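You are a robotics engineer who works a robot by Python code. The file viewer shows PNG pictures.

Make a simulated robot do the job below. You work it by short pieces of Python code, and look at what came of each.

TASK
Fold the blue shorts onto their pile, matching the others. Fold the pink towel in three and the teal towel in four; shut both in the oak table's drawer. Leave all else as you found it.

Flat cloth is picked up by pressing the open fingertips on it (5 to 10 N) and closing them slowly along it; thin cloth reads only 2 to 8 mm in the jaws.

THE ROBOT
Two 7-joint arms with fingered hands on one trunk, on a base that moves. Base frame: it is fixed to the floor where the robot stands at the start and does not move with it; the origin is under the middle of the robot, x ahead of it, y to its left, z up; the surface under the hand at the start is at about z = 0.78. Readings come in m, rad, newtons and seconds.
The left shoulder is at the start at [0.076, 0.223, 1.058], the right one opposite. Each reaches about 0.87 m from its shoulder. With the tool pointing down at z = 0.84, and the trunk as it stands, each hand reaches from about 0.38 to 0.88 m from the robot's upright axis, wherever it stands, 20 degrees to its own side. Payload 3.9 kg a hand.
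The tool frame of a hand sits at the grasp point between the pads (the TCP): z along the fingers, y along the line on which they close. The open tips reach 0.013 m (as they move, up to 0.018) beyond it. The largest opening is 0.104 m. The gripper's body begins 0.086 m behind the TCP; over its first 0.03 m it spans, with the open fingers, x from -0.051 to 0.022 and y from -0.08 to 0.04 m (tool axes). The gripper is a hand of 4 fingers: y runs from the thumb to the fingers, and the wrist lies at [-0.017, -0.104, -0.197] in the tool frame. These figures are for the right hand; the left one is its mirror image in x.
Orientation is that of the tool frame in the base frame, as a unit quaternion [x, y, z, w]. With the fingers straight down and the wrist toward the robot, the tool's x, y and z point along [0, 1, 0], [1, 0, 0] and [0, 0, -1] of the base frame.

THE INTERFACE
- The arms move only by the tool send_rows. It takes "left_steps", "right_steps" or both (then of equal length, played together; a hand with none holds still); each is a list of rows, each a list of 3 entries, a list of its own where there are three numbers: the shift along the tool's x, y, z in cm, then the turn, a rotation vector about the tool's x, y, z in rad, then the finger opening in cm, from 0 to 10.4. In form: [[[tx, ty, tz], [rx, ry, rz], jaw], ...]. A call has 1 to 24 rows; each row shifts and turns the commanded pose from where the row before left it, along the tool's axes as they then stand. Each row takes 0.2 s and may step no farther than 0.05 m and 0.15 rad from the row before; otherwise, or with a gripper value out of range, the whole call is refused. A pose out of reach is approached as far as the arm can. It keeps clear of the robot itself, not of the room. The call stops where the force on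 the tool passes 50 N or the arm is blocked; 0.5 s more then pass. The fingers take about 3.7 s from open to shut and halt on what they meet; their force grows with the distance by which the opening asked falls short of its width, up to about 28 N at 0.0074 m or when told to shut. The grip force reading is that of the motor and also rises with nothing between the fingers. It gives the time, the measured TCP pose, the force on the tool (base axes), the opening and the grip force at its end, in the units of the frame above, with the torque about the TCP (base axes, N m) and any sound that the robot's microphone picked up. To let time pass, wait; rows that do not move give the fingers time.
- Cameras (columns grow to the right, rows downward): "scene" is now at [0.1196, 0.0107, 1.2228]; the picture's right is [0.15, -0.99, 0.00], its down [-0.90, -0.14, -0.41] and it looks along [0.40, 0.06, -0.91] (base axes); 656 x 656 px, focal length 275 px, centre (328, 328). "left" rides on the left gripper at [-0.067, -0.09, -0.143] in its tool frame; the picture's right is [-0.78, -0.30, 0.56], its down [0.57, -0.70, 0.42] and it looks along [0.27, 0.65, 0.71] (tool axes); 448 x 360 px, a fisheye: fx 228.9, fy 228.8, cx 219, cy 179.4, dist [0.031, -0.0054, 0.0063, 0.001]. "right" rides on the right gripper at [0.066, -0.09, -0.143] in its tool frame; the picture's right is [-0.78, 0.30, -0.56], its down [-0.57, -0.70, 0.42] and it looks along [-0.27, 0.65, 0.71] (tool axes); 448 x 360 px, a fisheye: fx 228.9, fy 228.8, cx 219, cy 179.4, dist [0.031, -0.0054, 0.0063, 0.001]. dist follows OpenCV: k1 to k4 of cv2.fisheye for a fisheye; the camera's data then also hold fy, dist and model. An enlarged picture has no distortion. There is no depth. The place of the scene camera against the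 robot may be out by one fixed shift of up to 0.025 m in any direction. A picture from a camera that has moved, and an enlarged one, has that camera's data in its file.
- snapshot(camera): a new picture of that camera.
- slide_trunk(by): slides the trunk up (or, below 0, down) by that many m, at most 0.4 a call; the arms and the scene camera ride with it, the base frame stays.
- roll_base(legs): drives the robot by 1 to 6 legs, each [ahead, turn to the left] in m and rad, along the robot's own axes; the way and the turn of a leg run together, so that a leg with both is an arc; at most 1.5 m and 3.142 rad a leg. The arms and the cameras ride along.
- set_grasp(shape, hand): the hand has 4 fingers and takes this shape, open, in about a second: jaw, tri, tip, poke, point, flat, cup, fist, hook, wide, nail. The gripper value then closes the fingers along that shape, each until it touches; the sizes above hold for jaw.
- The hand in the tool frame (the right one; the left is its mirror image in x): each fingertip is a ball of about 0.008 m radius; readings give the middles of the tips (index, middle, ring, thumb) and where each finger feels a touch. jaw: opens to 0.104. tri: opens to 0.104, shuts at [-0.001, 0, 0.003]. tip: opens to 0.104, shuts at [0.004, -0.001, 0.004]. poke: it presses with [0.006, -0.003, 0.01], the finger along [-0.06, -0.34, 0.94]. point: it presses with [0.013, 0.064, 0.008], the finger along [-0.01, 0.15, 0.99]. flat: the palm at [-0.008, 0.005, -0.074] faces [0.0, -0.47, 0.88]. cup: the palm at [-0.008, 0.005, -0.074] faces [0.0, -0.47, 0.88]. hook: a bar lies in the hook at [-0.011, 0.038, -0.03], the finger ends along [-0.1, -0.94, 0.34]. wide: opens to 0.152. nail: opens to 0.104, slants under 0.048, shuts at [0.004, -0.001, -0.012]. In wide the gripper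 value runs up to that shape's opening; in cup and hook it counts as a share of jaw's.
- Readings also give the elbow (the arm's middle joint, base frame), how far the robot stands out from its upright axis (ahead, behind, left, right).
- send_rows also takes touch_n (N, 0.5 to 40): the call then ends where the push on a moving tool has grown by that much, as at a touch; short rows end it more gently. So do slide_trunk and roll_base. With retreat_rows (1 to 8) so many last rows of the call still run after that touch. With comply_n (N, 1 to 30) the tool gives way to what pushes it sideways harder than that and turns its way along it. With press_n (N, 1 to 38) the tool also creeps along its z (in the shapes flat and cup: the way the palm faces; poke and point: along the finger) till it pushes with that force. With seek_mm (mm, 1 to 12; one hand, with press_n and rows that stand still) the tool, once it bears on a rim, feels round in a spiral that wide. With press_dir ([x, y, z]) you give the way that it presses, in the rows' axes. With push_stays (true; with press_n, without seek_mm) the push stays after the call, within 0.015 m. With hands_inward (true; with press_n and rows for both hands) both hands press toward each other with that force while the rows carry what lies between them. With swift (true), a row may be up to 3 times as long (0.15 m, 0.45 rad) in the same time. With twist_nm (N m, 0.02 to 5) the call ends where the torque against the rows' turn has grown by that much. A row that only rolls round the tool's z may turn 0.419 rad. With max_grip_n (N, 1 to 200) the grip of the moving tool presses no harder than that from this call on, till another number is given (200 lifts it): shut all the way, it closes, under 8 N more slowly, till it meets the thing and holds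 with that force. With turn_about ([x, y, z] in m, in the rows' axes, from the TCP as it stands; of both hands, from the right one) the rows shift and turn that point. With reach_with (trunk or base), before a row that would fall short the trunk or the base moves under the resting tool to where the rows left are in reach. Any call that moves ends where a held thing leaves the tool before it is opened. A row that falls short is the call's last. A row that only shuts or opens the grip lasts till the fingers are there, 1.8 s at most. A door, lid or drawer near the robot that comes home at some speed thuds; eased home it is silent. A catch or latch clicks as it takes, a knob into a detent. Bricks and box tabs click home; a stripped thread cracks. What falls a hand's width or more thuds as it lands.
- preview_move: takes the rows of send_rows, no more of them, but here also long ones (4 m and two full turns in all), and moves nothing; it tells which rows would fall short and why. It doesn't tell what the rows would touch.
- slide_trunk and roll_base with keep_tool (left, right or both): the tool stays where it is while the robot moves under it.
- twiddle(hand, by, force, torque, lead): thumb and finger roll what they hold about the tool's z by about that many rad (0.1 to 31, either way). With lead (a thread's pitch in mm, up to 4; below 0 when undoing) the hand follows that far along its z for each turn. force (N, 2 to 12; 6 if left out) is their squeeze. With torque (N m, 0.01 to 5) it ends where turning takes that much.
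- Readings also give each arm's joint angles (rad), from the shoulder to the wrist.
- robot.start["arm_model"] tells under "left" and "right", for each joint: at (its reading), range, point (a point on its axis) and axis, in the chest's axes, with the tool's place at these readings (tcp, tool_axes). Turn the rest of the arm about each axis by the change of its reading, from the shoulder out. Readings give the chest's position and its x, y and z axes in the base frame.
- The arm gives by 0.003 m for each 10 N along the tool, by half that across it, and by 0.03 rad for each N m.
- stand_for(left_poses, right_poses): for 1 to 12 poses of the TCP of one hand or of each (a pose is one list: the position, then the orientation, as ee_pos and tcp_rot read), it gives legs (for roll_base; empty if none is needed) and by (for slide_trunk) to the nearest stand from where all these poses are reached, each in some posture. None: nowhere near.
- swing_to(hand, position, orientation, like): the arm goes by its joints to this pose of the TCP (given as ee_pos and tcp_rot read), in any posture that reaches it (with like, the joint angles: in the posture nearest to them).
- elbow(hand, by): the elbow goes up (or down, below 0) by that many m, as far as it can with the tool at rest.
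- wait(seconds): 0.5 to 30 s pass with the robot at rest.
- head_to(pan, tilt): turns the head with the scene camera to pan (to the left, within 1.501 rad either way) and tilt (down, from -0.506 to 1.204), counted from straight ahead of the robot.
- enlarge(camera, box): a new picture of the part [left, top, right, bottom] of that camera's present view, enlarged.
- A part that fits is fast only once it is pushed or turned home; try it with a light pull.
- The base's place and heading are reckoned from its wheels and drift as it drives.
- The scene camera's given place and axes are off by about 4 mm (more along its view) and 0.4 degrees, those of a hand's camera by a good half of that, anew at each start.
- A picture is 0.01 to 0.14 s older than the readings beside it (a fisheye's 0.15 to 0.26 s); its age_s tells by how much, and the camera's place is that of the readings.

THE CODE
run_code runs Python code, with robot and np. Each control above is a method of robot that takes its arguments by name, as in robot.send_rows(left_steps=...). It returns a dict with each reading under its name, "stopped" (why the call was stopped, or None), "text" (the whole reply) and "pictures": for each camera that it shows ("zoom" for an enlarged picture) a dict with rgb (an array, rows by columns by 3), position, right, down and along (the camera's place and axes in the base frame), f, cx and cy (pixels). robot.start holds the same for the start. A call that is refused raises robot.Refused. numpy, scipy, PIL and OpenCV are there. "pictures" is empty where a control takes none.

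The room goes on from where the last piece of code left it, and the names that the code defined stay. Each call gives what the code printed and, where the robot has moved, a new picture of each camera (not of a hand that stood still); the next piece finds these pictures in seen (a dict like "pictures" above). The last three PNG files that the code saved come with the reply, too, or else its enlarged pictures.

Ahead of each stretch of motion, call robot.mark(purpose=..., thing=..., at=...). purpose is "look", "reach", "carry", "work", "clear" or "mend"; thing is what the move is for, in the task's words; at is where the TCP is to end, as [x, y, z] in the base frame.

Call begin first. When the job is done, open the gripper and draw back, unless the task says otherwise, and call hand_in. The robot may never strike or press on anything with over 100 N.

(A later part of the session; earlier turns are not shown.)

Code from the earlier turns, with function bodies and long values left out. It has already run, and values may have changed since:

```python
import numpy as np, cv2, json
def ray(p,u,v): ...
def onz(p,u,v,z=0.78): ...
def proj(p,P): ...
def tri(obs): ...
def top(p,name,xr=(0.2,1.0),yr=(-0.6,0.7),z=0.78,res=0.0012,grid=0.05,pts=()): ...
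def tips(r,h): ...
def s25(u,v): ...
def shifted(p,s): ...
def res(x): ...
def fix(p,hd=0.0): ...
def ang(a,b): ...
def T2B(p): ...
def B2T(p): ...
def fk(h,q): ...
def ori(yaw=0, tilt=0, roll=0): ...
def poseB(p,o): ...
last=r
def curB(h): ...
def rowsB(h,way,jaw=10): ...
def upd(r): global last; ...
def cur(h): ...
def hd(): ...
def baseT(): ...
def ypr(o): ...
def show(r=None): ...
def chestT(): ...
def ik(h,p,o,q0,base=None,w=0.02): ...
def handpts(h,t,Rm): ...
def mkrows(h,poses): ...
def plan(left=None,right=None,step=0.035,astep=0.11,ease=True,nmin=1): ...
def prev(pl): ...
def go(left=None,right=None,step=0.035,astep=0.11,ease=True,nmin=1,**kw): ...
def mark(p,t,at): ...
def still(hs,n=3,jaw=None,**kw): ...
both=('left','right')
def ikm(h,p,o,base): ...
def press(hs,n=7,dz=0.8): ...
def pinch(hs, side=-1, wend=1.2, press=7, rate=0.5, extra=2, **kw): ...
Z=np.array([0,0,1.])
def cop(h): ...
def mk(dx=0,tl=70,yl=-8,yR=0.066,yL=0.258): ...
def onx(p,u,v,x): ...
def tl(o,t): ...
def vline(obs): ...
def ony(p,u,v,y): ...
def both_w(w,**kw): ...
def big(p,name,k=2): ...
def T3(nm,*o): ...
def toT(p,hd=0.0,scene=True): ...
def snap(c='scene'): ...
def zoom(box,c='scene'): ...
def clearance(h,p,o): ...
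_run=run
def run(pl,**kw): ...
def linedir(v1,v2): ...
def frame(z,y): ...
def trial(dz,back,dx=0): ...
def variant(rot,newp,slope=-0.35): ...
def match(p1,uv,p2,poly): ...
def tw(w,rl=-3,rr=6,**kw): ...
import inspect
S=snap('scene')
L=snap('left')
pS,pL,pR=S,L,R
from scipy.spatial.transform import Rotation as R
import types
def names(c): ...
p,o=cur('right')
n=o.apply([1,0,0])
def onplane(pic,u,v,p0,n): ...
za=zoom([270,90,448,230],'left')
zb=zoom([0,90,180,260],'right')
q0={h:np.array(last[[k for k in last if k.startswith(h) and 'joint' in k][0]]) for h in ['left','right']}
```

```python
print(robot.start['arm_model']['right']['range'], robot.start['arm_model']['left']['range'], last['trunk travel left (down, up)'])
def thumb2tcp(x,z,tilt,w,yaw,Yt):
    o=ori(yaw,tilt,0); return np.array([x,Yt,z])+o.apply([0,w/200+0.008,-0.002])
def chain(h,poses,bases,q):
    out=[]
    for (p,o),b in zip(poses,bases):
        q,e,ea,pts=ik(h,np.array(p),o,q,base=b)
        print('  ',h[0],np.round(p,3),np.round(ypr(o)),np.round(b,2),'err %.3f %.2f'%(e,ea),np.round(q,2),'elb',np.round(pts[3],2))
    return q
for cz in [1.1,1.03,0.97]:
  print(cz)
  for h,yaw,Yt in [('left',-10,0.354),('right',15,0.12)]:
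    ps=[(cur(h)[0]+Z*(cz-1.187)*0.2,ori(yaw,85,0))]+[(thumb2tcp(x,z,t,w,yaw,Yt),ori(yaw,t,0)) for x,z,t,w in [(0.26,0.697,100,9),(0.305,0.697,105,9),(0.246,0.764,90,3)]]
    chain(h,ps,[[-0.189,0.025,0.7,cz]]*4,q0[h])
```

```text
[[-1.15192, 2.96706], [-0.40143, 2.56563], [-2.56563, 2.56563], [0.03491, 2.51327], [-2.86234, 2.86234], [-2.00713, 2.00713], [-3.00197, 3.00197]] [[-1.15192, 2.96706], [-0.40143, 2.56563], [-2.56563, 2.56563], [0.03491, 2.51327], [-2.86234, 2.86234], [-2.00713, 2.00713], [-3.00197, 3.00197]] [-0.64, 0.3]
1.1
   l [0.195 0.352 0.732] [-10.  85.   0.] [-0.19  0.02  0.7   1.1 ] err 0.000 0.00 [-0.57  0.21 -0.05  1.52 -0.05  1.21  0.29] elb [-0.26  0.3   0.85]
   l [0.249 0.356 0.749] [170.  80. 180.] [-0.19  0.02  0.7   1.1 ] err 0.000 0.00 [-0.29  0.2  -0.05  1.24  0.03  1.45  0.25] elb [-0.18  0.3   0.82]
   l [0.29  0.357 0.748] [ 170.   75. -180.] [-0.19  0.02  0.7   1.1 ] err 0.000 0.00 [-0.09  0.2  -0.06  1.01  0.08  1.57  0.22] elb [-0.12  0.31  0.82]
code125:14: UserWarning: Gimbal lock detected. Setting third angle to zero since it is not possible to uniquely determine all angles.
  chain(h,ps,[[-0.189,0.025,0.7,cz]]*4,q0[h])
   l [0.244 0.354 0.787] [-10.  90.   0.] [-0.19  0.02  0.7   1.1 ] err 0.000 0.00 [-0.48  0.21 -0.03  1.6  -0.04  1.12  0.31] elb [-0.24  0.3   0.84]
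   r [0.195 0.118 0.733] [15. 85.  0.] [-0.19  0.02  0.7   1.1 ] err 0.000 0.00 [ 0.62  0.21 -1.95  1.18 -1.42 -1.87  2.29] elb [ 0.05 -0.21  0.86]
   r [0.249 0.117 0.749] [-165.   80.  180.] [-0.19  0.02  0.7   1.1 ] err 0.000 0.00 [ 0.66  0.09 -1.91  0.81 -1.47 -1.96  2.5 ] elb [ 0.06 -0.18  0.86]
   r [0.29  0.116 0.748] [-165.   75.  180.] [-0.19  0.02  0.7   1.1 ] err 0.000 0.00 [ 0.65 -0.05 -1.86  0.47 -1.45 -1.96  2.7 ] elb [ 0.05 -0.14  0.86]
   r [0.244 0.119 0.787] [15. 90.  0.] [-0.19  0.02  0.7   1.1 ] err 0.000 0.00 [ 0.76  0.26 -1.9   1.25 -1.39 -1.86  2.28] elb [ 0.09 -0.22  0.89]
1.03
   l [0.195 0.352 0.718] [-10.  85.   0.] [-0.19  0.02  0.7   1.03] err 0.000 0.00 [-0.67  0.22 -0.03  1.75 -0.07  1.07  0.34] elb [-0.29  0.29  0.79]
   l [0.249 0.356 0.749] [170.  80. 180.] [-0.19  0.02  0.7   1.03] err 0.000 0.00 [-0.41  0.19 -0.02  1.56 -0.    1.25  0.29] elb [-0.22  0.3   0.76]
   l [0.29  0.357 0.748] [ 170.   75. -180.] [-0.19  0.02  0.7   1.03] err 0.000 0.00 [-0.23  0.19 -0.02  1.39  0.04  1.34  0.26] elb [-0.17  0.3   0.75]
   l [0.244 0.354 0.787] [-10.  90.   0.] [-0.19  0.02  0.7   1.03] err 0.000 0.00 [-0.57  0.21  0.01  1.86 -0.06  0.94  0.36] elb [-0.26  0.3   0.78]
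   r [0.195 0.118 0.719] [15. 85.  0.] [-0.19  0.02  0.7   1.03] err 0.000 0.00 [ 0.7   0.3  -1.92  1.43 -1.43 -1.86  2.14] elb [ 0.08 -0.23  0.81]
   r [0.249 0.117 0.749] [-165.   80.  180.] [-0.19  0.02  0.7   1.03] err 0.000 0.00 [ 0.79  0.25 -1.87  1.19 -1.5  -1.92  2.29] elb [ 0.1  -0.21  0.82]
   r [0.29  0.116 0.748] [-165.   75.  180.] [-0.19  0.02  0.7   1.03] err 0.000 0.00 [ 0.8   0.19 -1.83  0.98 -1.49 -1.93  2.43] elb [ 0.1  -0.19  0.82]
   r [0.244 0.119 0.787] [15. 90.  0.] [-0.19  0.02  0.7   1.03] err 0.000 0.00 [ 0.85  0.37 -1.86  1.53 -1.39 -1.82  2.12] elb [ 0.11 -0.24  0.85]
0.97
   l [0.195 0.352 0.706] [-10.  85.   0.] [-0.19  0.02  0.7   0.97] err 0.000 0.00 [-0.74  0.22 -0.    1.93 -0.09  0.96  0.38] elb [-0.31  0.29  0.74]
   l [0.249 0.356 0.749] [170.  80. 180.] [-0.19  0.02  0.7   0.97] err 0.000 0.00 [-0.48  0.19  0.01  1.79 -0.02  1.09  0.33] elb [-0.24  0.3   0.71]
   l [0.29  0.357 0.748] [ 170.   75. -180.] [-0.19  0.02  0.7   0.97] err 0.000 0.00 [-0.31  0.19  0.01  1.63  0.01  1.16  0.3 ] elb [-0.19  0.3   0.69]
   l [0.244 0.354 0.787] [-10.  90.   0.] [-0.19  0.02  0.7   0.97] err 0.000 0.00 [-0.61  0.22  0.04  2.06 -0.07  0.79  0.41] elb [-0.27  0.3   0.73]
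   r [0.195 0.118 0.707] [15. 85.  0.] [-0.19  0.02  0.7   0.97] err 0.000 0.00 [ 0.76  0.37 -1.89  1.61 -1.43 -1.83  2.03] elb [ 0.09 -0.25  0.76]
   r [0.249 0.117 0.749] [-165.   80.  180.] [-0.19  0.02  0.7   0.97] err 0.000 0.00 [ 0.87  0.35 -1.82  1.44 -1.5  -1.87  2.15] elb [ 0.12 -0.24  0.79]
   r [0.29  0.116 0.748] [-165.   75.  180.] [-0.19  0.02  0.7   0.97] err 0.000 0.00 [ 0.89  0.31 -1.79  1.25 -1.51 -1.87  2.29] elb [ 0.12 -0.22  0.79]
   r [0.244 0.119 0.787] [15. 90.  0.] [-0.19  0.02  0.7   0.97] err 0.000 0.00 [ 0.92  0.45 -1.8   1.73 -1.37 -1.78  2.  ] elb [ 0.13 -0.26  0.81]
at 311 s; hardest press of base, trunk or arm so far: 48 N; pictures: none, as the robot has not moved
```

```python
import warnings; warnings.filterwarnings('ignore')
for bx,by,cz in [(0.0,0.025,1.25),(0.06,0.025,1.25),(0.06,0.025,1.32),(0.12,0.025,1.3)]:
  print(bx,cz)
  for h,yaw,Yt in [('left',-10,0.354),('right',15,0.12)]:
    ps=[((0.244,Yt,0.787),ori(yaw,88,0)),((0.27,Yt,0.86),ori(yaw,55,0)),((0.36,Yt,0.92),ori(yaw*.7,20,0)),((0.45,Yt,0.88),ori(yaw*.3,-10,0)),((0.505,Yt,0.81),ori(0,-30,0))]
    bs=[[-0.189,0.025,0.7,1.1]]*2+[[bx,by,0.7,cz]]*3
    chain(h,ps,bs,q0[h])
```

```text
0.0 1.25
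   l [0.244 0.354 0.787] [-10.  88.   0.] [-0.19  0.02  0.7   1.1 ] err 0.000 0.00 [-0.5   0.21 -0.03  1.63 -0.05  1.07  0.31] elb [-0.25  0.3   0.84]
   l [0.27  0.354 0.86 ] [-10.  55.  -0.] [-0.19  0.02  0.7   1.1 ] err 0.000 0.00 [-0.68  0.54  0.02  2.24 -0.1   0.12  0.59] elb [-0.29  0.38  0.9 ]
   l [0.36  0.354 0.92 ] [-7. 20. -0.] [0.   0.02 0.7  1.25] err 0.000 0.00 [-0.98  0.88  0.02  2.46  0.04 -0.37  0.67] elb [-0.14  0.44  1.15]
   l [0.45  0.354 0.88 ] [ -3. -10.   0.] [0.   0.02 0.7  1.25] err 0.000 0.00 [-0.17  1.04 -0.25  2.2   0.65 -1.17  0.59] elb [0.05 0.49 1.1 ]
   l [0.505 0.354 0.81 ] [  0. -30.   0.] [0.   0.02 0.7  1.25] err 0.000 0.00 [ 0.29  0.81 -0.48  1.65  0.8  -1.43  0.46] elb [0.17 0.45 1.06]
   r [0.244 0.12  0.787] [15. 88. -0.] [-0.19  0.02  0.7   1.1 ] err 0.000 0.00 [ 0.74  0.28 -1.88  1.29 -1.4  -1.82  2.26] elb [ 0.09 -0.23  0.89]
   r [0.27 0.12 0.86] [15. 55. -0.] [-0.19  0.02  0.7   1.1 ] err 0.000 0.00 [ 0.88  0.55 -1.7   1.99 -0.84 -1.55  1.85] elb [ 0.12 -0.29  0.94]
   r [0.36 0.12 0.92] [10. 20. -0.] [0.   0.02 0.7  1.25] err 0.000 0.00 [ 0.69  0.42 -1.66  2.13 -0.38 -1.71  1.66] elb [ 0.27 -0.26  1.04]
   r [0.45 0.12 0.88] [  4. -10.   0.] [0.   0.02 0.7  1.25] err 0.000 0.00 [ 0.72  0.32 -1.23  1.84  0.31 -1.61  1.39] elb [ 0.29 -0.23  1.05]
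   r [0.505 0.12  0.81 ] [  0. -30.   0.] [0.   0.02 0.7  1.25] err 0.000 0.00 [ 0.82  0.14 -1.09  1.28  0.67 -1.48  1.17] elb [ 0.3  -0.18  1.06]
0.06 1.25
   l [0.244 0.354 0.787] [-10.  88.   0.] [-0.19  0.02  0.7   1.1 ] err 0.000 0.00 [-0.5   0.21 -0.03  1.63 -0.05  1.07  0.31] elb [-0.25  0.3   0.84]
   l [0.27  0.354 0.86 ] [-10.  55.  -0.] [-0.19  0.02  0.7   1.1 ] err 0.000 0.00 [-0.68  0.54  0.02  2.24 -0.1   0.12  0.59] elb [-0.29  0.38  0.9 ]
   l [0.36  0.354 0.92 ] [-7. 20. -0.] [0.06 0.02 0.7  1.25] err 0.000 0.00 [-1.1   0.42  0.35  2.33 -1.73  0.49  2.26] elb [-0.13  0.33  1.13]
   l [0.45  0.354 0.88 ] [ -3. -10.   0.] [0.06 0.02 0.7  1.25] err 0.000 0.00 [-0.34  0.42  0.35  2.15 -2.51  1.45  2.95] elb [0.05 0.37 1.  ]
   l [0.505 0.354 0.81 ] [  0. -30.   0.] [0.06 0.02 0.7  1.25] err 0.000 0.00 [ 0.05  0.36  0.24  1.67 -2.78  1.67  2.95] elb [0.17 0.36 0.98]
   r [0.244 0.12  0.787] [15. 88. -0.] [-0.19  0.02  0.7   1.1 ] err 0.000 0.00 [ 0.74  0.28 -1.88  1.29 -1.4  -1.82  2.26] elb [ 0.09 -0.23  0.89]
   r [0.27 0.12 0.86] [15. 55. -0.] [-0.19  0.02  0.7   1.1 ] err 0.000 0.00 [ 0.88  0.55 -1.7   1.99 -0.84 -1.55  1.85] elb [ 0.12 -0.29  0.94]
   r [0.36 0.12 0.92] [10. 20. -0.] [0.06 0.02 0.7  1.25] err 0.000 0.00 [ 0.61  0.35 -1.76  2.17 -0.5  -1.84  1.66] elb [ 0.31 -0.25  1.02]
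   r [0.45 0.12 0.88] [  4. -10.   0.] [0.06 0.02 0.7  1.25] err 0.000 0.00 [ 0.58  0.29 -1.27  1.97  0.17 -1.72  1.41] elb [ 0.31 -0.24  1.02]
   r [0.505 0.12  0.81 ] [  0. -30.   0.] [0.06 0.02 0.7  1.25] err 0.000 0.00 [ 0.65  0.16 -1.08  1.51  0.53 -1.59  1.24] elb [ 0.33 -0.19  1.03]
0.06 1.32
   l [0.244 0.354 0.787] [-10.  88.   0.] [-0.19  0.02  0.7   1.1 ] err 0.000 0.00 [-0.5   0.21 -0.03  1.63 -0.05  1.07  0.31] elb [-0.25  0.3   0.84]
   l [0.27  0.354 0.86 ] [-10.  55.  -0.] [-0.19  0.02  0.7   1.1 ] err 0.000 0.00 [-0.68  0.54  0.02  2.24 -0.1   0.12  0.59] elb [-0.29  0.38  0.9 ]
   l [0.36  0.354 0.92 ] [-7. 20. -0.] [0.06 0.02 0.7  1.32] err 0.000 0.00 [-1.08  0.69 -0.09  2.31 -0.13 -0.13  0.6 ] elb [-0.12  0.39  1.22]
   l [0.45  0.354 0.88 ] [ -3. -10.   0.] [0.06 0.02 0.7  1.32] err 0.000 0.00 [-0.39  0.94 -0.28  2.19  0.45 -1.01  0.56] elb [0.05 0.47 1.15]
   l [0.505 0.354 0.81 ] [  0. -30.   0.] [0.06 0.02 0.7  1.32] err 0.000 0.00 [ 0.08  0.76 -0.47  1.68  0.66 -1.31  0.44] elb [0.18 0.44 1.1 ]
   r [0.244 0.12  0.787] [15. 88. -0.] [-0.19  0.02  0.7   1.1 ] err 0.000 0.00 [ 0.74  0.28 -1.88  1.29 -1.4  -1.82  2.26] elb [ 0.09 -0.23  0.89]
   r [0.27 0.12 0.86] [15. 55. -0.] [-0.19  0.02  0.7   1.1 ] err 0.000 0.00 [ 0.88  0.55 -1.7   1.99 -0.84 -1.55  1.85] elb [ 0.12 -0.29  0.94]
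   r [0.36 0.12 0.92] [10. 20. -0.] [0.06 0.02 0.7  1.32] err 0.000 0.00 [ 0.56  0.37 -1.82  1.99 -0.56 -1.7   1.78] elb [ 0.29 -0.26  1.08]
   r [0.45 0.12 0.88] [  4. -10.   0.] [0.06 0.02 0.7  1.32] err 0.000 0.00 [ 0.59  0.32 -1.39  1.83  0.15 -1.53  1.5 ] elb [ 0.31 -0.24  1.09]
   r [0.505 0.12  0.81 ] [  0. -30.   0.] [0.06 0.02 0.7  1.32] err 0.000 0.00 [ 0.68  0.15 -1.21  1.32  0.56 -1.38  1.26] elb [ 0.33 -0.19  1.1 ]
0.12 1.3
   l [0.244 0.354 0.787] [-10.  88.   0.] [-0.19  0.02  0.7   1.1 ] err 0.000 0.00 [-0.5   0.21 -0.03  1.63 -0.05  1.07  0.31] elb [-0.25  0.3   0.84]
   l [0.27  0.354 0.86 ] [-10.  55.  -0.] [-0.19  0.02  0.7   1.1 ] err 0.000 0.00 [-0.68  0.54  0.02  2.24 -0.1   0.12  0.59] elb [-0.29  0.38  0.9 ]
   l [0.36  0.354 0.92 ] [-7. 20. -0.] [0.12 0.02 0.7  1.3 ] err 0.000 0.00 [-1.1  -0.18  0.41  2.23 -1.67  0.87  1.69] elb [-0.05  0.17  1.14]
   l [0.45  0.354 0.88 ] [ -3. -10.   0.] [0.12 0.02 0.7  1.3 ] err 0.000 0.00 [-0.49 -0.05  0.48  2.22 -2.67  1.4   2.53] elb [0.07 0.24 1.03]
   l [0.505 0.354 0.81 ] [  0. -30.   0.] [0.12 0.02 0.7  1.3 ] err 0.000 0.00 [-0.15  0.27  0.27  1.75 -2.81  1.56  2.88] elb [0.17 0.33 1.02]
   r [0.244 0.12  0.787] [15. 88. -0.] [-0.19  0.02  0.7   1.1 ] err 0.000 0.00 [ 0.74  0.28 -1.88  1.29 -1.4  -1.82  2.26] elb [ 0.09 -0.23  0.89]
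   r [0.27 0.12 0.86] [15. 55. -0.] [-0.19  0.02  0.7   1.1 ] err 0.000 0.00 [ 0.88  0.55 -1.7   1.99 -0.84 -1.55  1.85] elb [ 0.12 -0.29  0.94]
   r [0.36 0.12 0.92] [10. 20. -0.] [0.12 0.02 0.7  1.3 ] err 0.000 0.00 [ 0.47  0.3  -1.91  2.04 -0.66 -1.84  1.74] elb [ 0.33 -0.25  1.04]
   r [0.45 0.12 0.88] [  4. -10.   0.] [0.12 0.02 0.7  1.3 ] err 0.000 0.00 [ 0.46  0.3  -1.42  1.97  0.01 -1.67  1.5 ] elb [ 0.33 -0.24  1.05]
   r [0.505 0.12  0.81 ] [  0. -30.   0.] [0.12 0.02 0.7  1.3 ] err 0.000 0.00 [ 0.51  0.18 -1.19  1.57  0.42 -1.53  1.32] elb [ 0.35 -0.21  1.05]
at 311 s; hardest press of base, trunk or arm so far: 48 N; pictures: none, as the robot has not moved
```

```python
YL_,YR_=0.353,0.121
def th2(w):
    return dict(left=[(thumb2tcp(x,z-0.003,t,j,-10,YL_),ori(-10,t,0),j) for x,z,t,j in w],
                right=[(thumb2tcp(x,z,t,j,15,YR_),ori(15,t,0),j) for x,z,t,j in w])
mark('reach','pink towel near corners',[0.295,YR_,0.755])
show(robot.slide_trunk(by=-0.09,keep_tool='both'))
pl=plan(**th2([(0.235,0.700,92,8.0),(0.27,0.699,100,9.5),(0.304,0.701,100,9.5)]),step=0.02,astep=0.08)
print(prev(pl))
print([len(v) for v in pl.values()] if isinstance(pl,dict) else type(pl))
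```

```text
t 312.9 stopped None base [-0.189  0.025  0.682] chest z 1.0973 {}
  left [0.195 0.352 0.75 ] [-11.1  75.2   1.2] F [ 0.6 -0.8 -0.7] w 0.0492 g 0.0 q [-0.7   0.24 -0.04  1.76 -0.12  0.93  0.35] elb [-0.3   0.3   0.87]
  right [0.194 0.118 0.75 ] [14.6 75.1  0.2] F [-0.   0.7 -0.4] w 0.0482 g 0.0 q [ 0.66  0.33 -1.92  1.46 -1.33 -1.78  2.16] elb [ 0.06 -0.24  0.87]
   ['hardest press of base, trunk or arm so far: 48 N', 'stops so far: 1']
['every row is in reach']
[9, 9]
at 313 s; hardest press of base, trunk or arm so far: 48 N; pictures: scene
```

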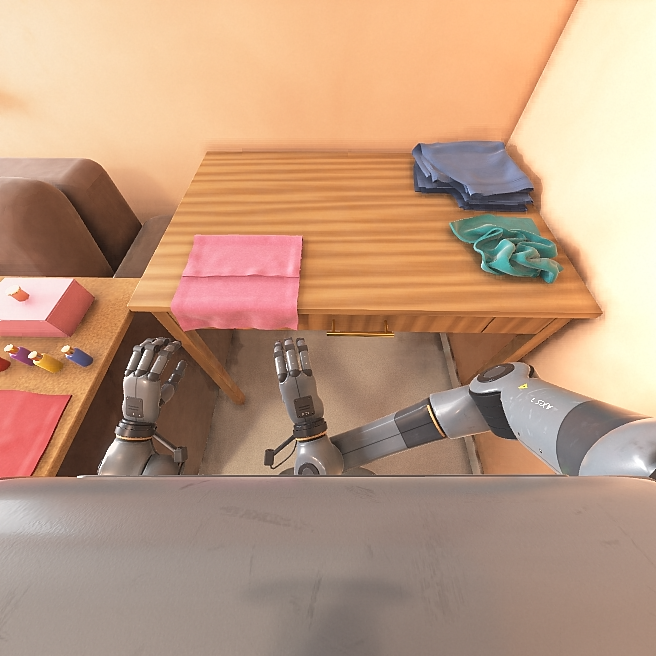

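```python
pl=plan(**th2([(0.235,0.700,92,9.0),(0.27,0.699,100,9.5),(0.304,0.701,100,9.5)]),step=0.015,astep=0.05)
print([len(v) for v in pl.values()])
r=_run(pl)
za=zoom([250,40,448,238],'left'); big(za,'a.png',1.2)
zb=zoom([0,50,200,250],'right'); big(zb,'b.png',1.2)
```

```text
[12, 12]
t 315.7 stopped None base [-0.189  0.025  0.682] chest z 1.0976 {}
  left [0.293 0.356 0.751] [170.3  80.1 179.8] F [ 0.8 -1.1 -0.4] w 0.0936 g 0.2 q [-0.17  0.22 -0.08  1.17  0.06  1.41  0.22] elb [-0.15  0.31  0.81]
  right [0.292 0.118 0.755] [-165.4   79.9 -179.5] F [0.1 1.1 0. ] w 0.094 g 0.1 q [ 0.58  0.1  -1.58  0.74 -1.74 -1.78  2.58] elb [ 0.04 -0.18  0.85]
   ["left joints allow a turn about the tool's z of: [2.967, -1.396]", "right joints allow a turn about the tool's z of: [0.349, -5.411]", 'hardest press of base, trunk or arm so far: 48 N', 'stops so far: 1']
at 316 s; hardest press of base, trunk or arm so far: 48 N; pictures: scene, right, left, a.png, b.png
```

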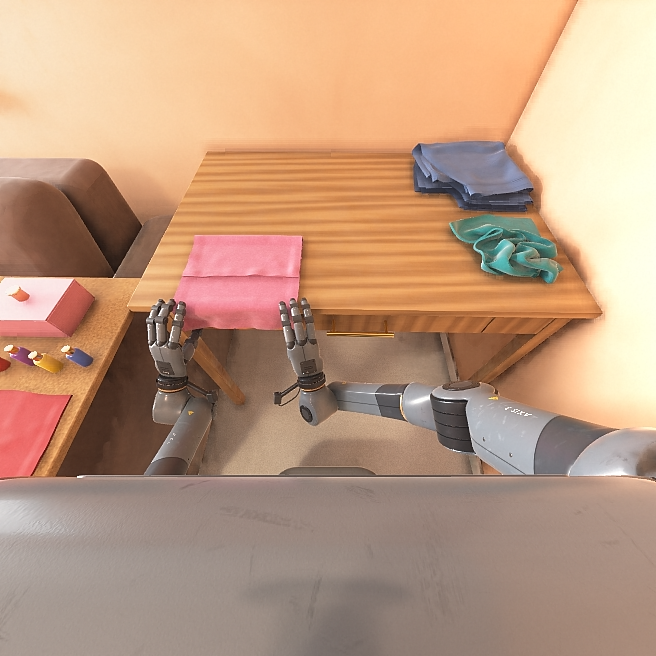

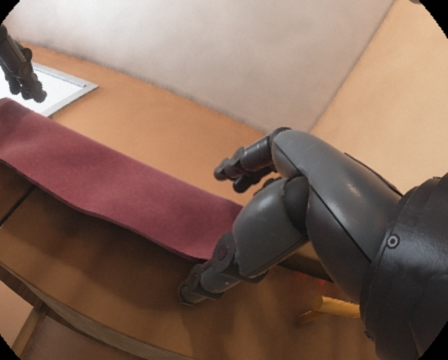

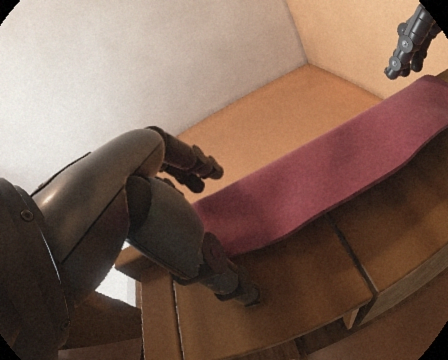

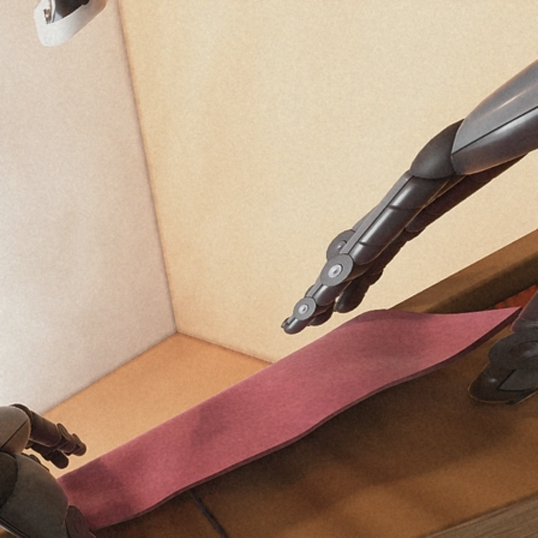

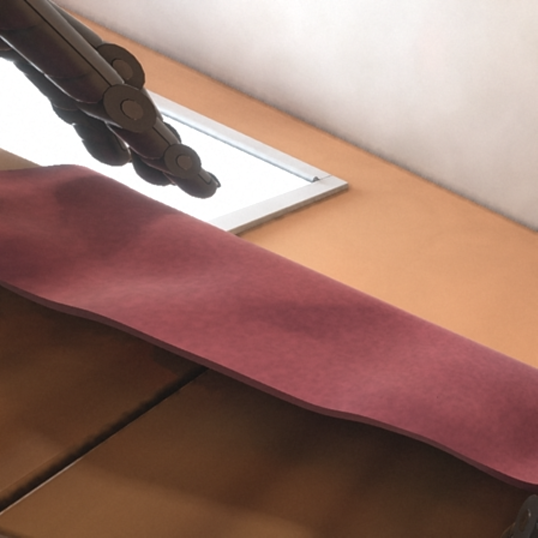

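```python
pl=plan(**th2([(0.302,0.717,100,9.5),(0.290,0.728,100,9.0),(0.275,0.738,98,8.0),(0.262,0.749,95,6.5)]),step=0.008,astep=0.05)
print([len(v) for v in pl.values()])
r=_run(pl)
za=zoom([130,130,330,330],'left'); big(za,'a.png',1.2)
zb=zoom([110,130,310,330],'right'); big(zb,'b.png',1.2)
zs=zoom([130,220,350,380]); big(zs,'s.png',1.2)
```

```text
[9, 9]
t 318.0 stopped None base [-0.189  0.025  0.682] chest z 1.0976 {}
  left [0.257 0.354 0.786] [171.1  84.7 179. ] F [ 0.9 -1.  -0.5] w 0.0671 g 1.8 q [-0.39  0.22 -0.05  1.51  0.01  1.21  0.26] elb [-0.22  0.31  0.83]
  right [0.257 0.12  0.789] [-162.    85.1  177. ] F [ 0.6  0.6 -0.5] w 0.061 g 0.0 q [ 0.57  0.28 -1.61  1.16 -1.73 -1.7   2.34] elb [ 0.05 -0.23  0.86]
   ["left joints allow a turn about the tool's z of: [3.665, -1.047]", "right joints allow a turn about the tool's z of: [0.698, -4.189]", 'hardest press of base, trunk or arm so far: 48 N', 'stops so far: 1']
at 319 s; hardest press of base, trunk or arm so far: 48 N; pictures: scene, right, left, a.png, b.png, s.png
```

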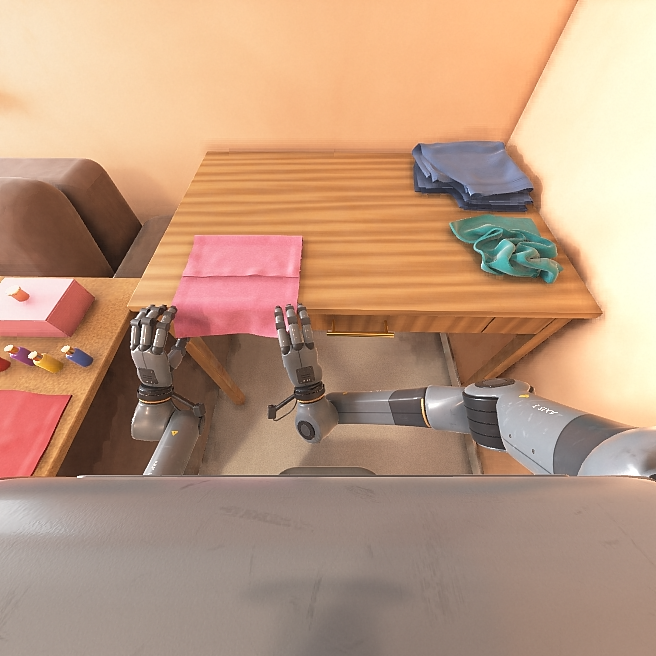

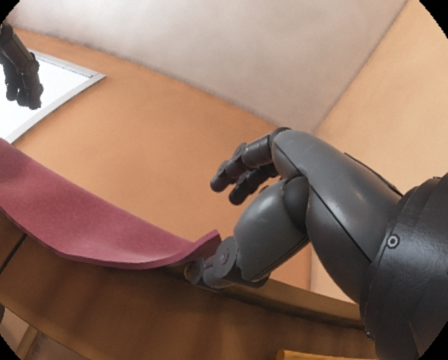

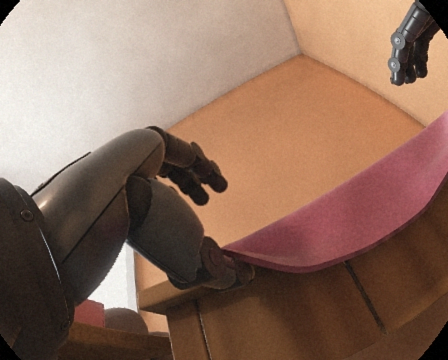

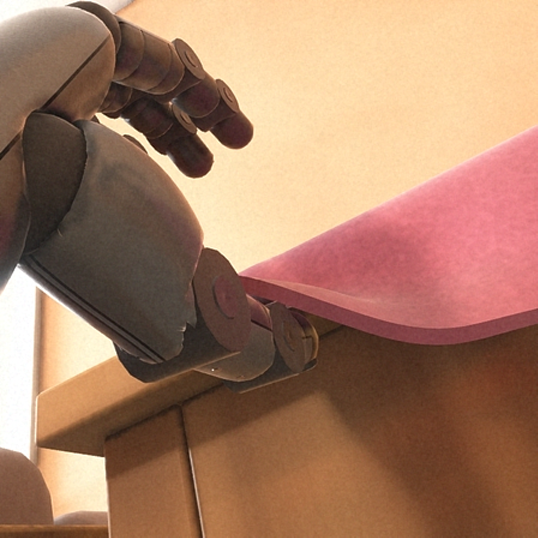

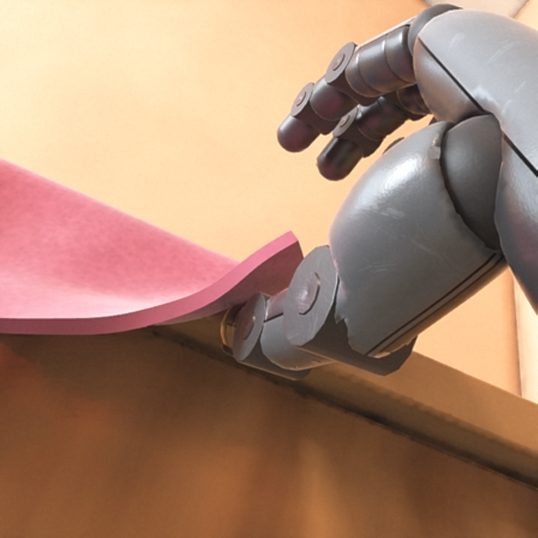

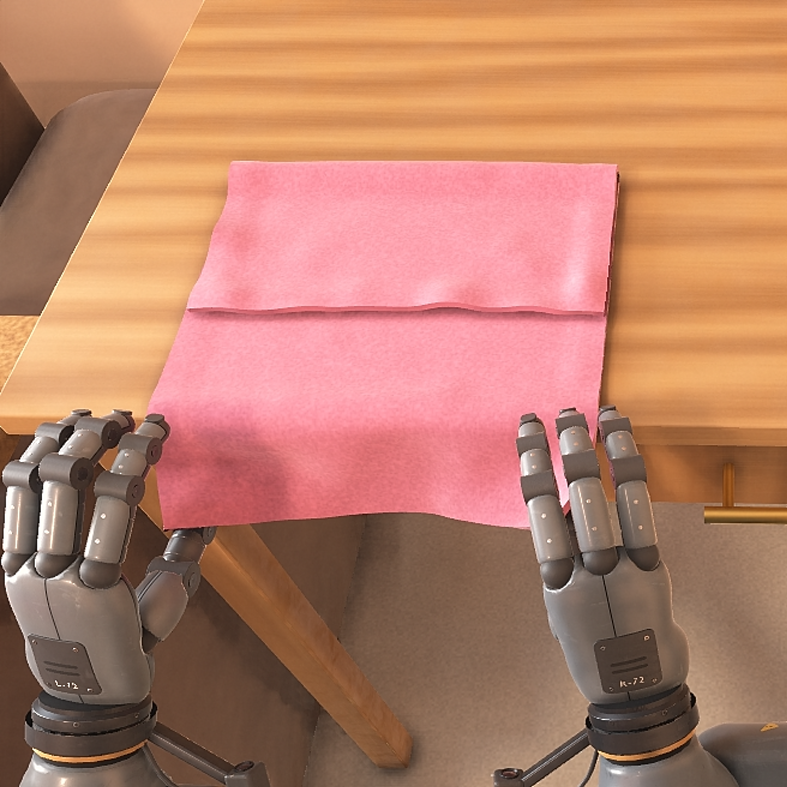

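```python
pl=plan(**th2([(0.257,0.756,91,4.3),(0.253,0.761,87,2.2),(0.251,0.764,84,0.0)]),step=0.005,astep=0.05,ease=False,nmin=4)
print([len(v) for v in pl.values()])
r=_run(pl,quiet=True)
r=still(both,3,0); show()
za=zoom([130,130,330,330],'left'); big(za,'a.png',1.2)
zb=zoom([110,130,310,330],'right'); big(zb,'b.png',1.2)
zs=zoom([130,220,350,380]); big(zs,'s.png',1.2)
```

```text
[8, 8]
t 321.6 stopped None base [-0.189  0.025  0.682] chest z 1.0976 {}
  left [0.25  0.354 0.77 ] [-7.8 83.9 -2.3] F [ 0.8 -0.7 -0.5] w 0.0 g 28.0 q [-0.5   0.24 -0.05  1.64 -0.03  1.    0.3 ] elb [-0.25  0.31  0.84]
  right [0.25  0.12  0.772] [18.2 84.  -3.2] F [0.2 1.1 0.1] w 0.0 g 27.7 q [ 0.53  0.34 -1.61  1.31 -1.63 -1.58  2.25] elb [ 0.04 -0.25  0.86]
   ["left joints allow a turn about the tool's z of: [2.793, -0.873]", "right joints allow a turn about the tool's z of: [1.047, -4.363]", 'hardest press of base, trunk or arm so far: 48 N', 'stops so far: 1']
at 322 s; hardest press of base, trunk or arm so far: 48 N; pictures: scene, right, left, a.png, b.png, s.png
```

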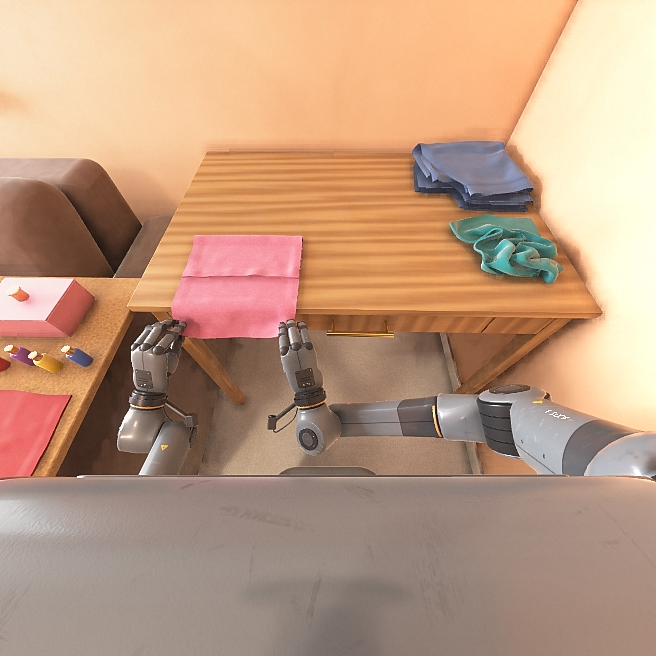

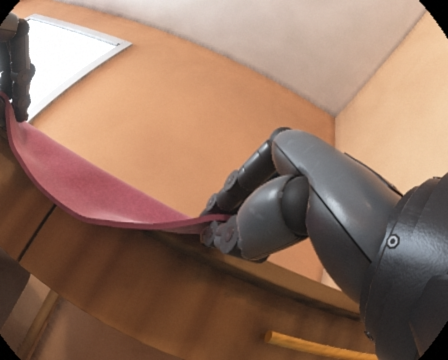

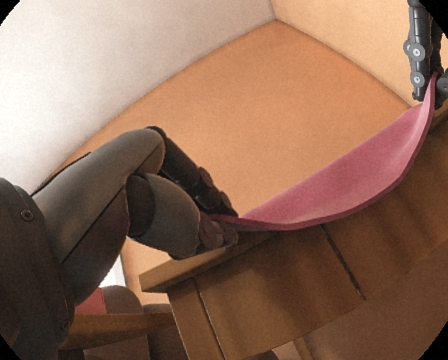

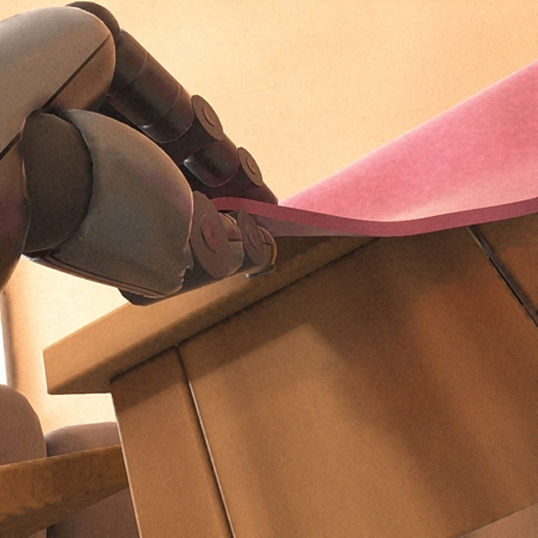

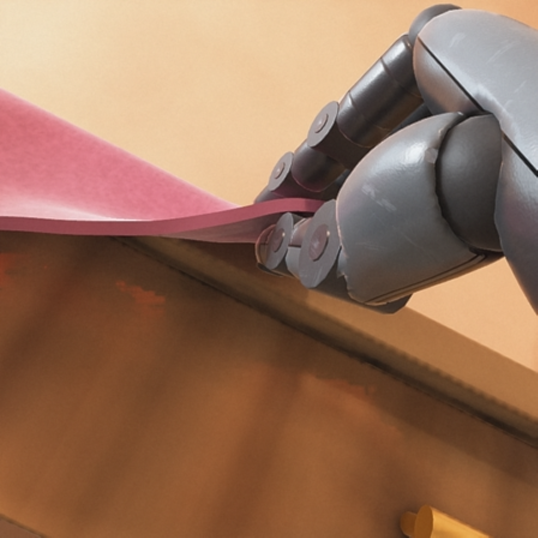

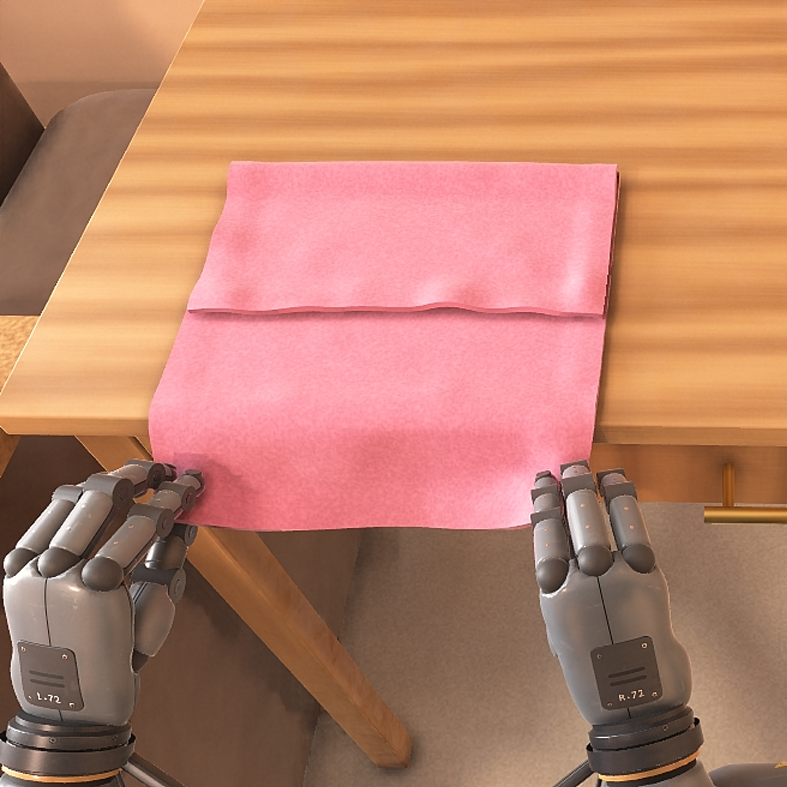

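```python
def pk(w):
    return dict(left=[((x,0.357,z),ori(yl,t,0),0) for x,z,t,yl,yr in w],right=[((x,0.117,z),ori(yr,t,0),0) for x,z,t,yl,yr in w])
mark('work','fold pink towel, second third',[0.50,0.117,0.812])
pl=plan(**pk([(0.260,0.805,72,-8,15),(0.285,0.845,57,-7,13),(0.325,0.875,40,-5,11)]),step=0.02,astep=0.08)
r=run(pl,quiet=True)
show(robot.slide_trunk(by=0.15,keep_tool='both'))
show(robot.roll_base(legs=[[0.115,0]]))
zs=zoom([120,180,360,420]); big(zs,'s.png',1.2)
```

```text
t 327.0 stopped None base [-0.189  0.025  0.682] chest z 1.2442 {}
  left [0.326 0.356 0.874] [-4.8 40.  -0.1] F [ 0.8 -0.6 -0.6] w 0.0 g 27.3 q [-0.42  0.48 -0.14  1.92 -0.19 -0.1   0.61] elb [-0.22  0.38  1.  ]
  right [0.325 0.117 0.874] [11.2 39.9 -0.1] F [0.1 0.7 0.2] w 0.0 g 27.7 q [ 0.52  0.42 -1.4   1.63 -0.84 -1.16  1.76] elb [ 0.04 -0.27  1.01]
   ['hardest press of base, trunk or arm so far: 48 N', 'stops so far: 1']
t 328.6 stopped None base [-0.077  0.03   0.74 ] chest z 1.2442 {}
  left [0.442 0.358 0.874] [-4.9 39.9  0. ] F [ 0.7 -0.8 -0.7] w 0.0 g 27.7 q [-0.42  0.48 -0.14  1.92 -0.19 -0.1   0.61] elb [-0.11  0.38  1.  ]
  right [0.442 0.118 0.874] [11.2 39.9 -0.1] F [-0.1  0.8  0. ] w 0.0 g 27.9 q [ 0.52  0.42 -1.4   1.63 -0.84 -1.16  1.76] elb [ 0.16 -0.27  1.01]
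   ['hardest press of base, trunk or arm so far: 48 N', 'stops so far: 1']
at 329 s; hardest press of base, trunk or arm so far: 48 N; pictures: scene, right, left, s.png
```

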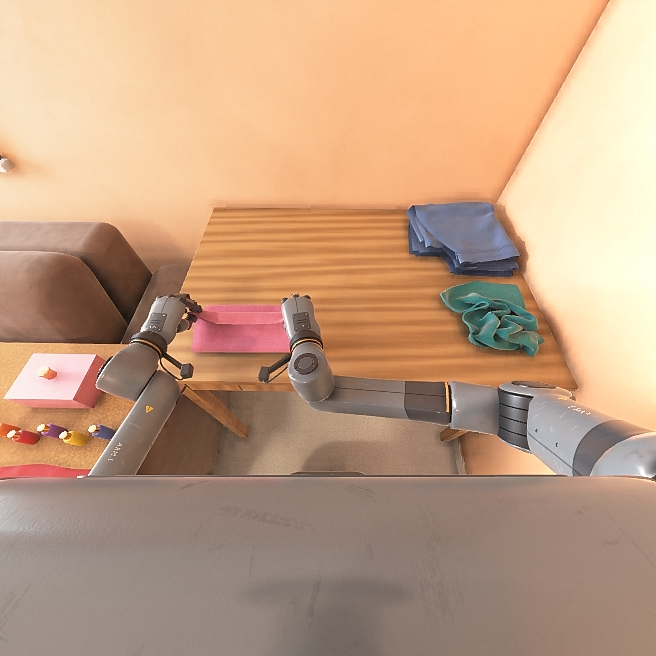

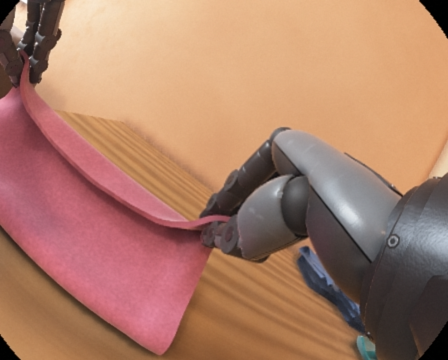

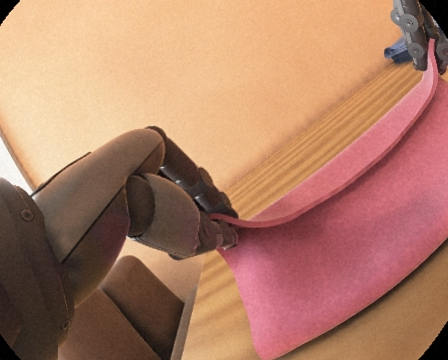

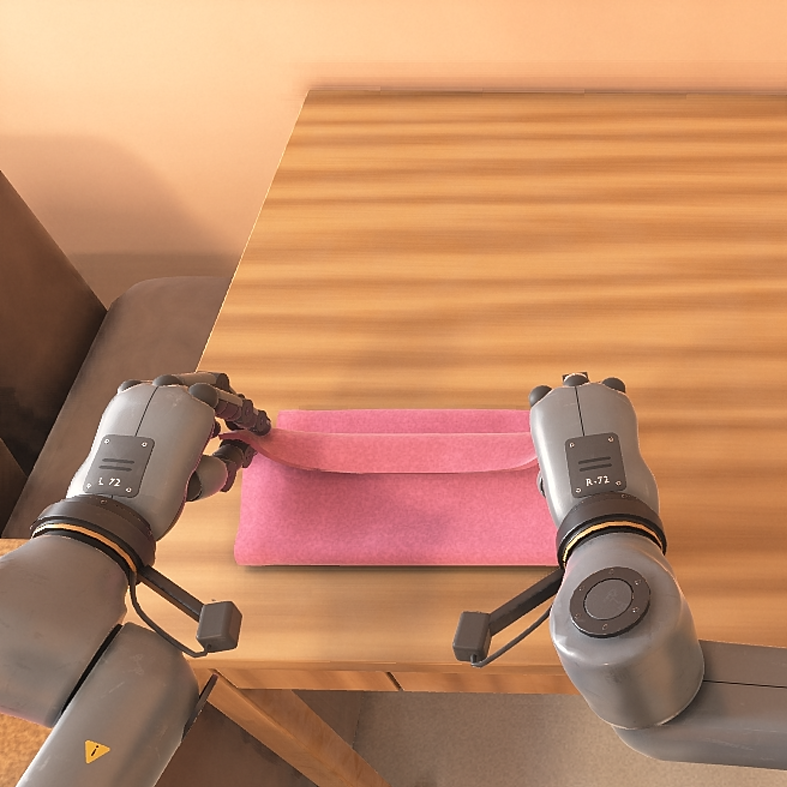

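```python
for u,v in [(237,563),(550,565),(280,411),(525,409)]: print(np.round(onz(zs,u/1.2,v/1.2,0.787),3))
def pk(w,dl=0,dr=0):
    return dict(left=[((x,0.359+dl,z),ori(yl,t,0),0) for x,z,t,yl,yr in w],right=[((x,0.116+dr,z),ori(yr,t,0),0) for x,z,t,yl,yr in w])
pl=plan(**pk([(0.450,0.876,10,-3,7),(0.462,0.866,-18,0,4),(0.476,0.85,-35,0,2)]),step=0.02,astep=0.11)
print(prev(pl))
r=run(pl)
zs=zoom([120,180,360,420]); big(zs,'s.png',1.2)
```

```text
[0.38  0.379 0.787]
[0.381 0.133 0.787]
[0.53  0.383 0.787]
[0.535 0.168 0.787]
['every row is in reach']
t 331.7 stopped None base [-0.077  0.03   0.74 ] chest z 1.2442 {}
  left [0.475 0.359 0.851] [  0.2 -35.2   0.1] F [ 0.3 -0.9  0.6] w 0.0 g 27.9 q [ 0.58  0.87 -0.63  1.47  1.01 -1.51  0.46] elb [0.16 0.45 1.1 ]
  right [0.474 0.116 0.851] [  2.1 -35.2   0.2] F [0.4 1.5 0. ] w 0.0 g 28.0 q [ 0.95  0.05 -0.91  1.06  0.75 -1.57  0.95] elb [ 0.25 -0.14  1.09]
   ["left joints allow a turn about the tool's z of: [1.222, -1.047]", "right joints allow a turn about the tool's z of: [0.524, -1.222]", 'hardest press of base, trunk or arm so far: 48 N', 'stops so far: 1']
at 332 s; hardest press of base, trunk or arm so far: 48 N; pictures: scene, right, left, s.png
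```

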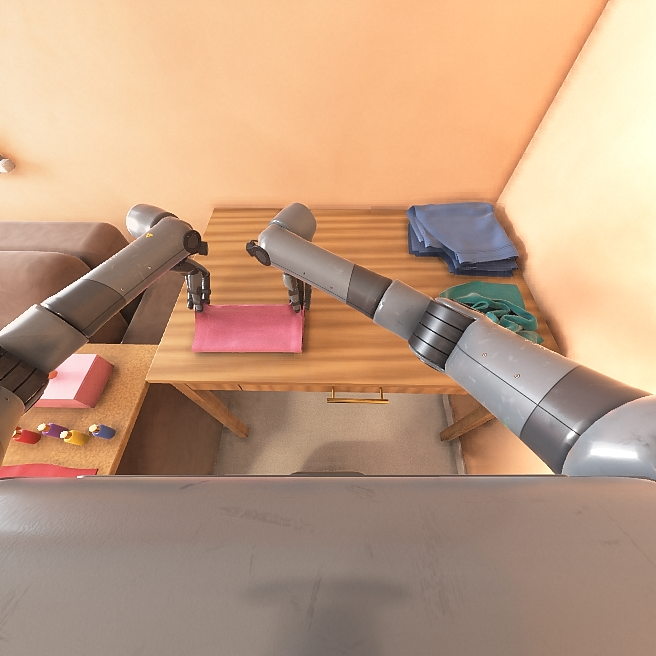

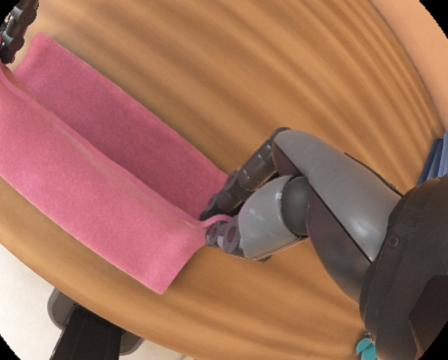

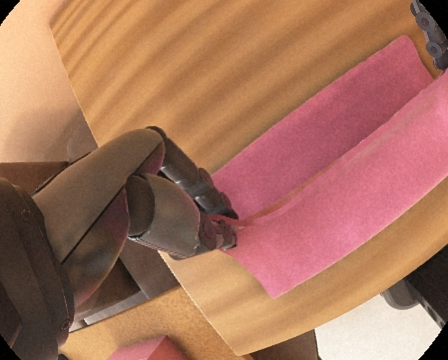

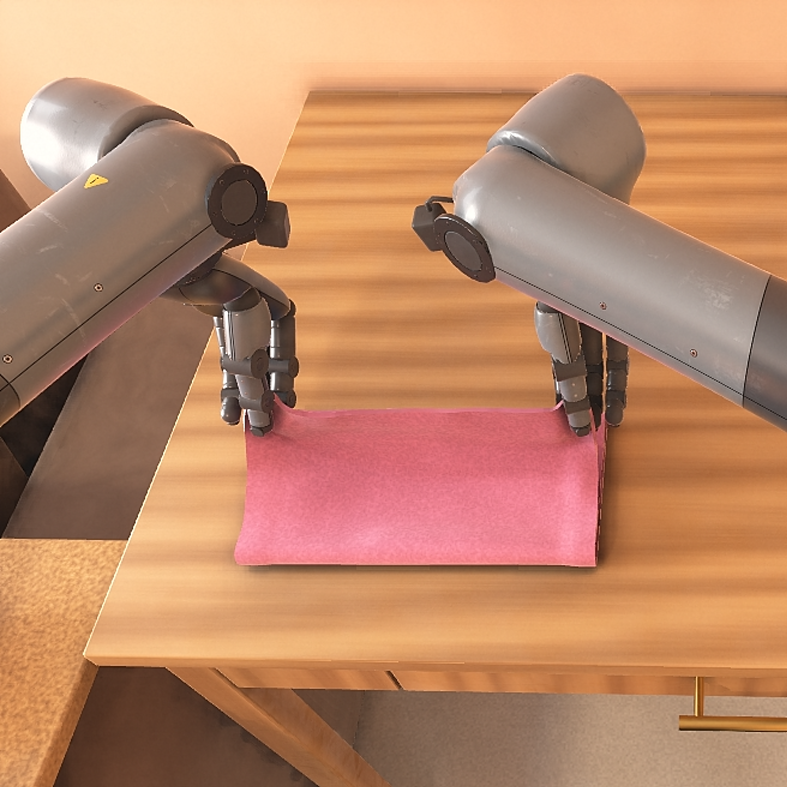

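```python
pl=plan(**pk([(0.492,0.831,-33,0,3),(0.503,0.813,-30,0,4)]),step=0.012,astep=0.11)
print(prev(pl))
r=run(pl)
zs=zoom([160,230,340,380]); big(zs,'s.png',1.2)
```

```text
['every row is in reach']
t 333.6 stopped None base [-0.077  0.03   0.74 ] chest z 1.2442 {}
  left [0.503 0.359 0.813] [ -0.2 -29.9  -0.3] F [ 0.1 -1.4  1. ] w 0.0 g 28.4 q [ 0.59  0.8  -0.67  1.34  0.94 -1.34  0.42] elb [0.17 0.43 1.09]
  right [0.505 0.116 0.813] [  3.9 -29.9  -0.2] F [0.5 2.1 0.6] w 0.0 g 28.1 q [ 0.98 -0.01 -0.96  0.86  0.72 -1.37  0.88] elb [ 0.25 -0.12  1.09]
   ["left joints allow a turn about the tool's z of: [0.873, -1.047]", "right joints allow a turn about the tool's z of: [0.349, -0.873]", 'hardest press of base, trunk or arm so far: 48 N', 'stops so far: 1']
at 334 s; hardest press of base, trunk or arm so far: 48 N; pictures: scene, right, left, s.png
```

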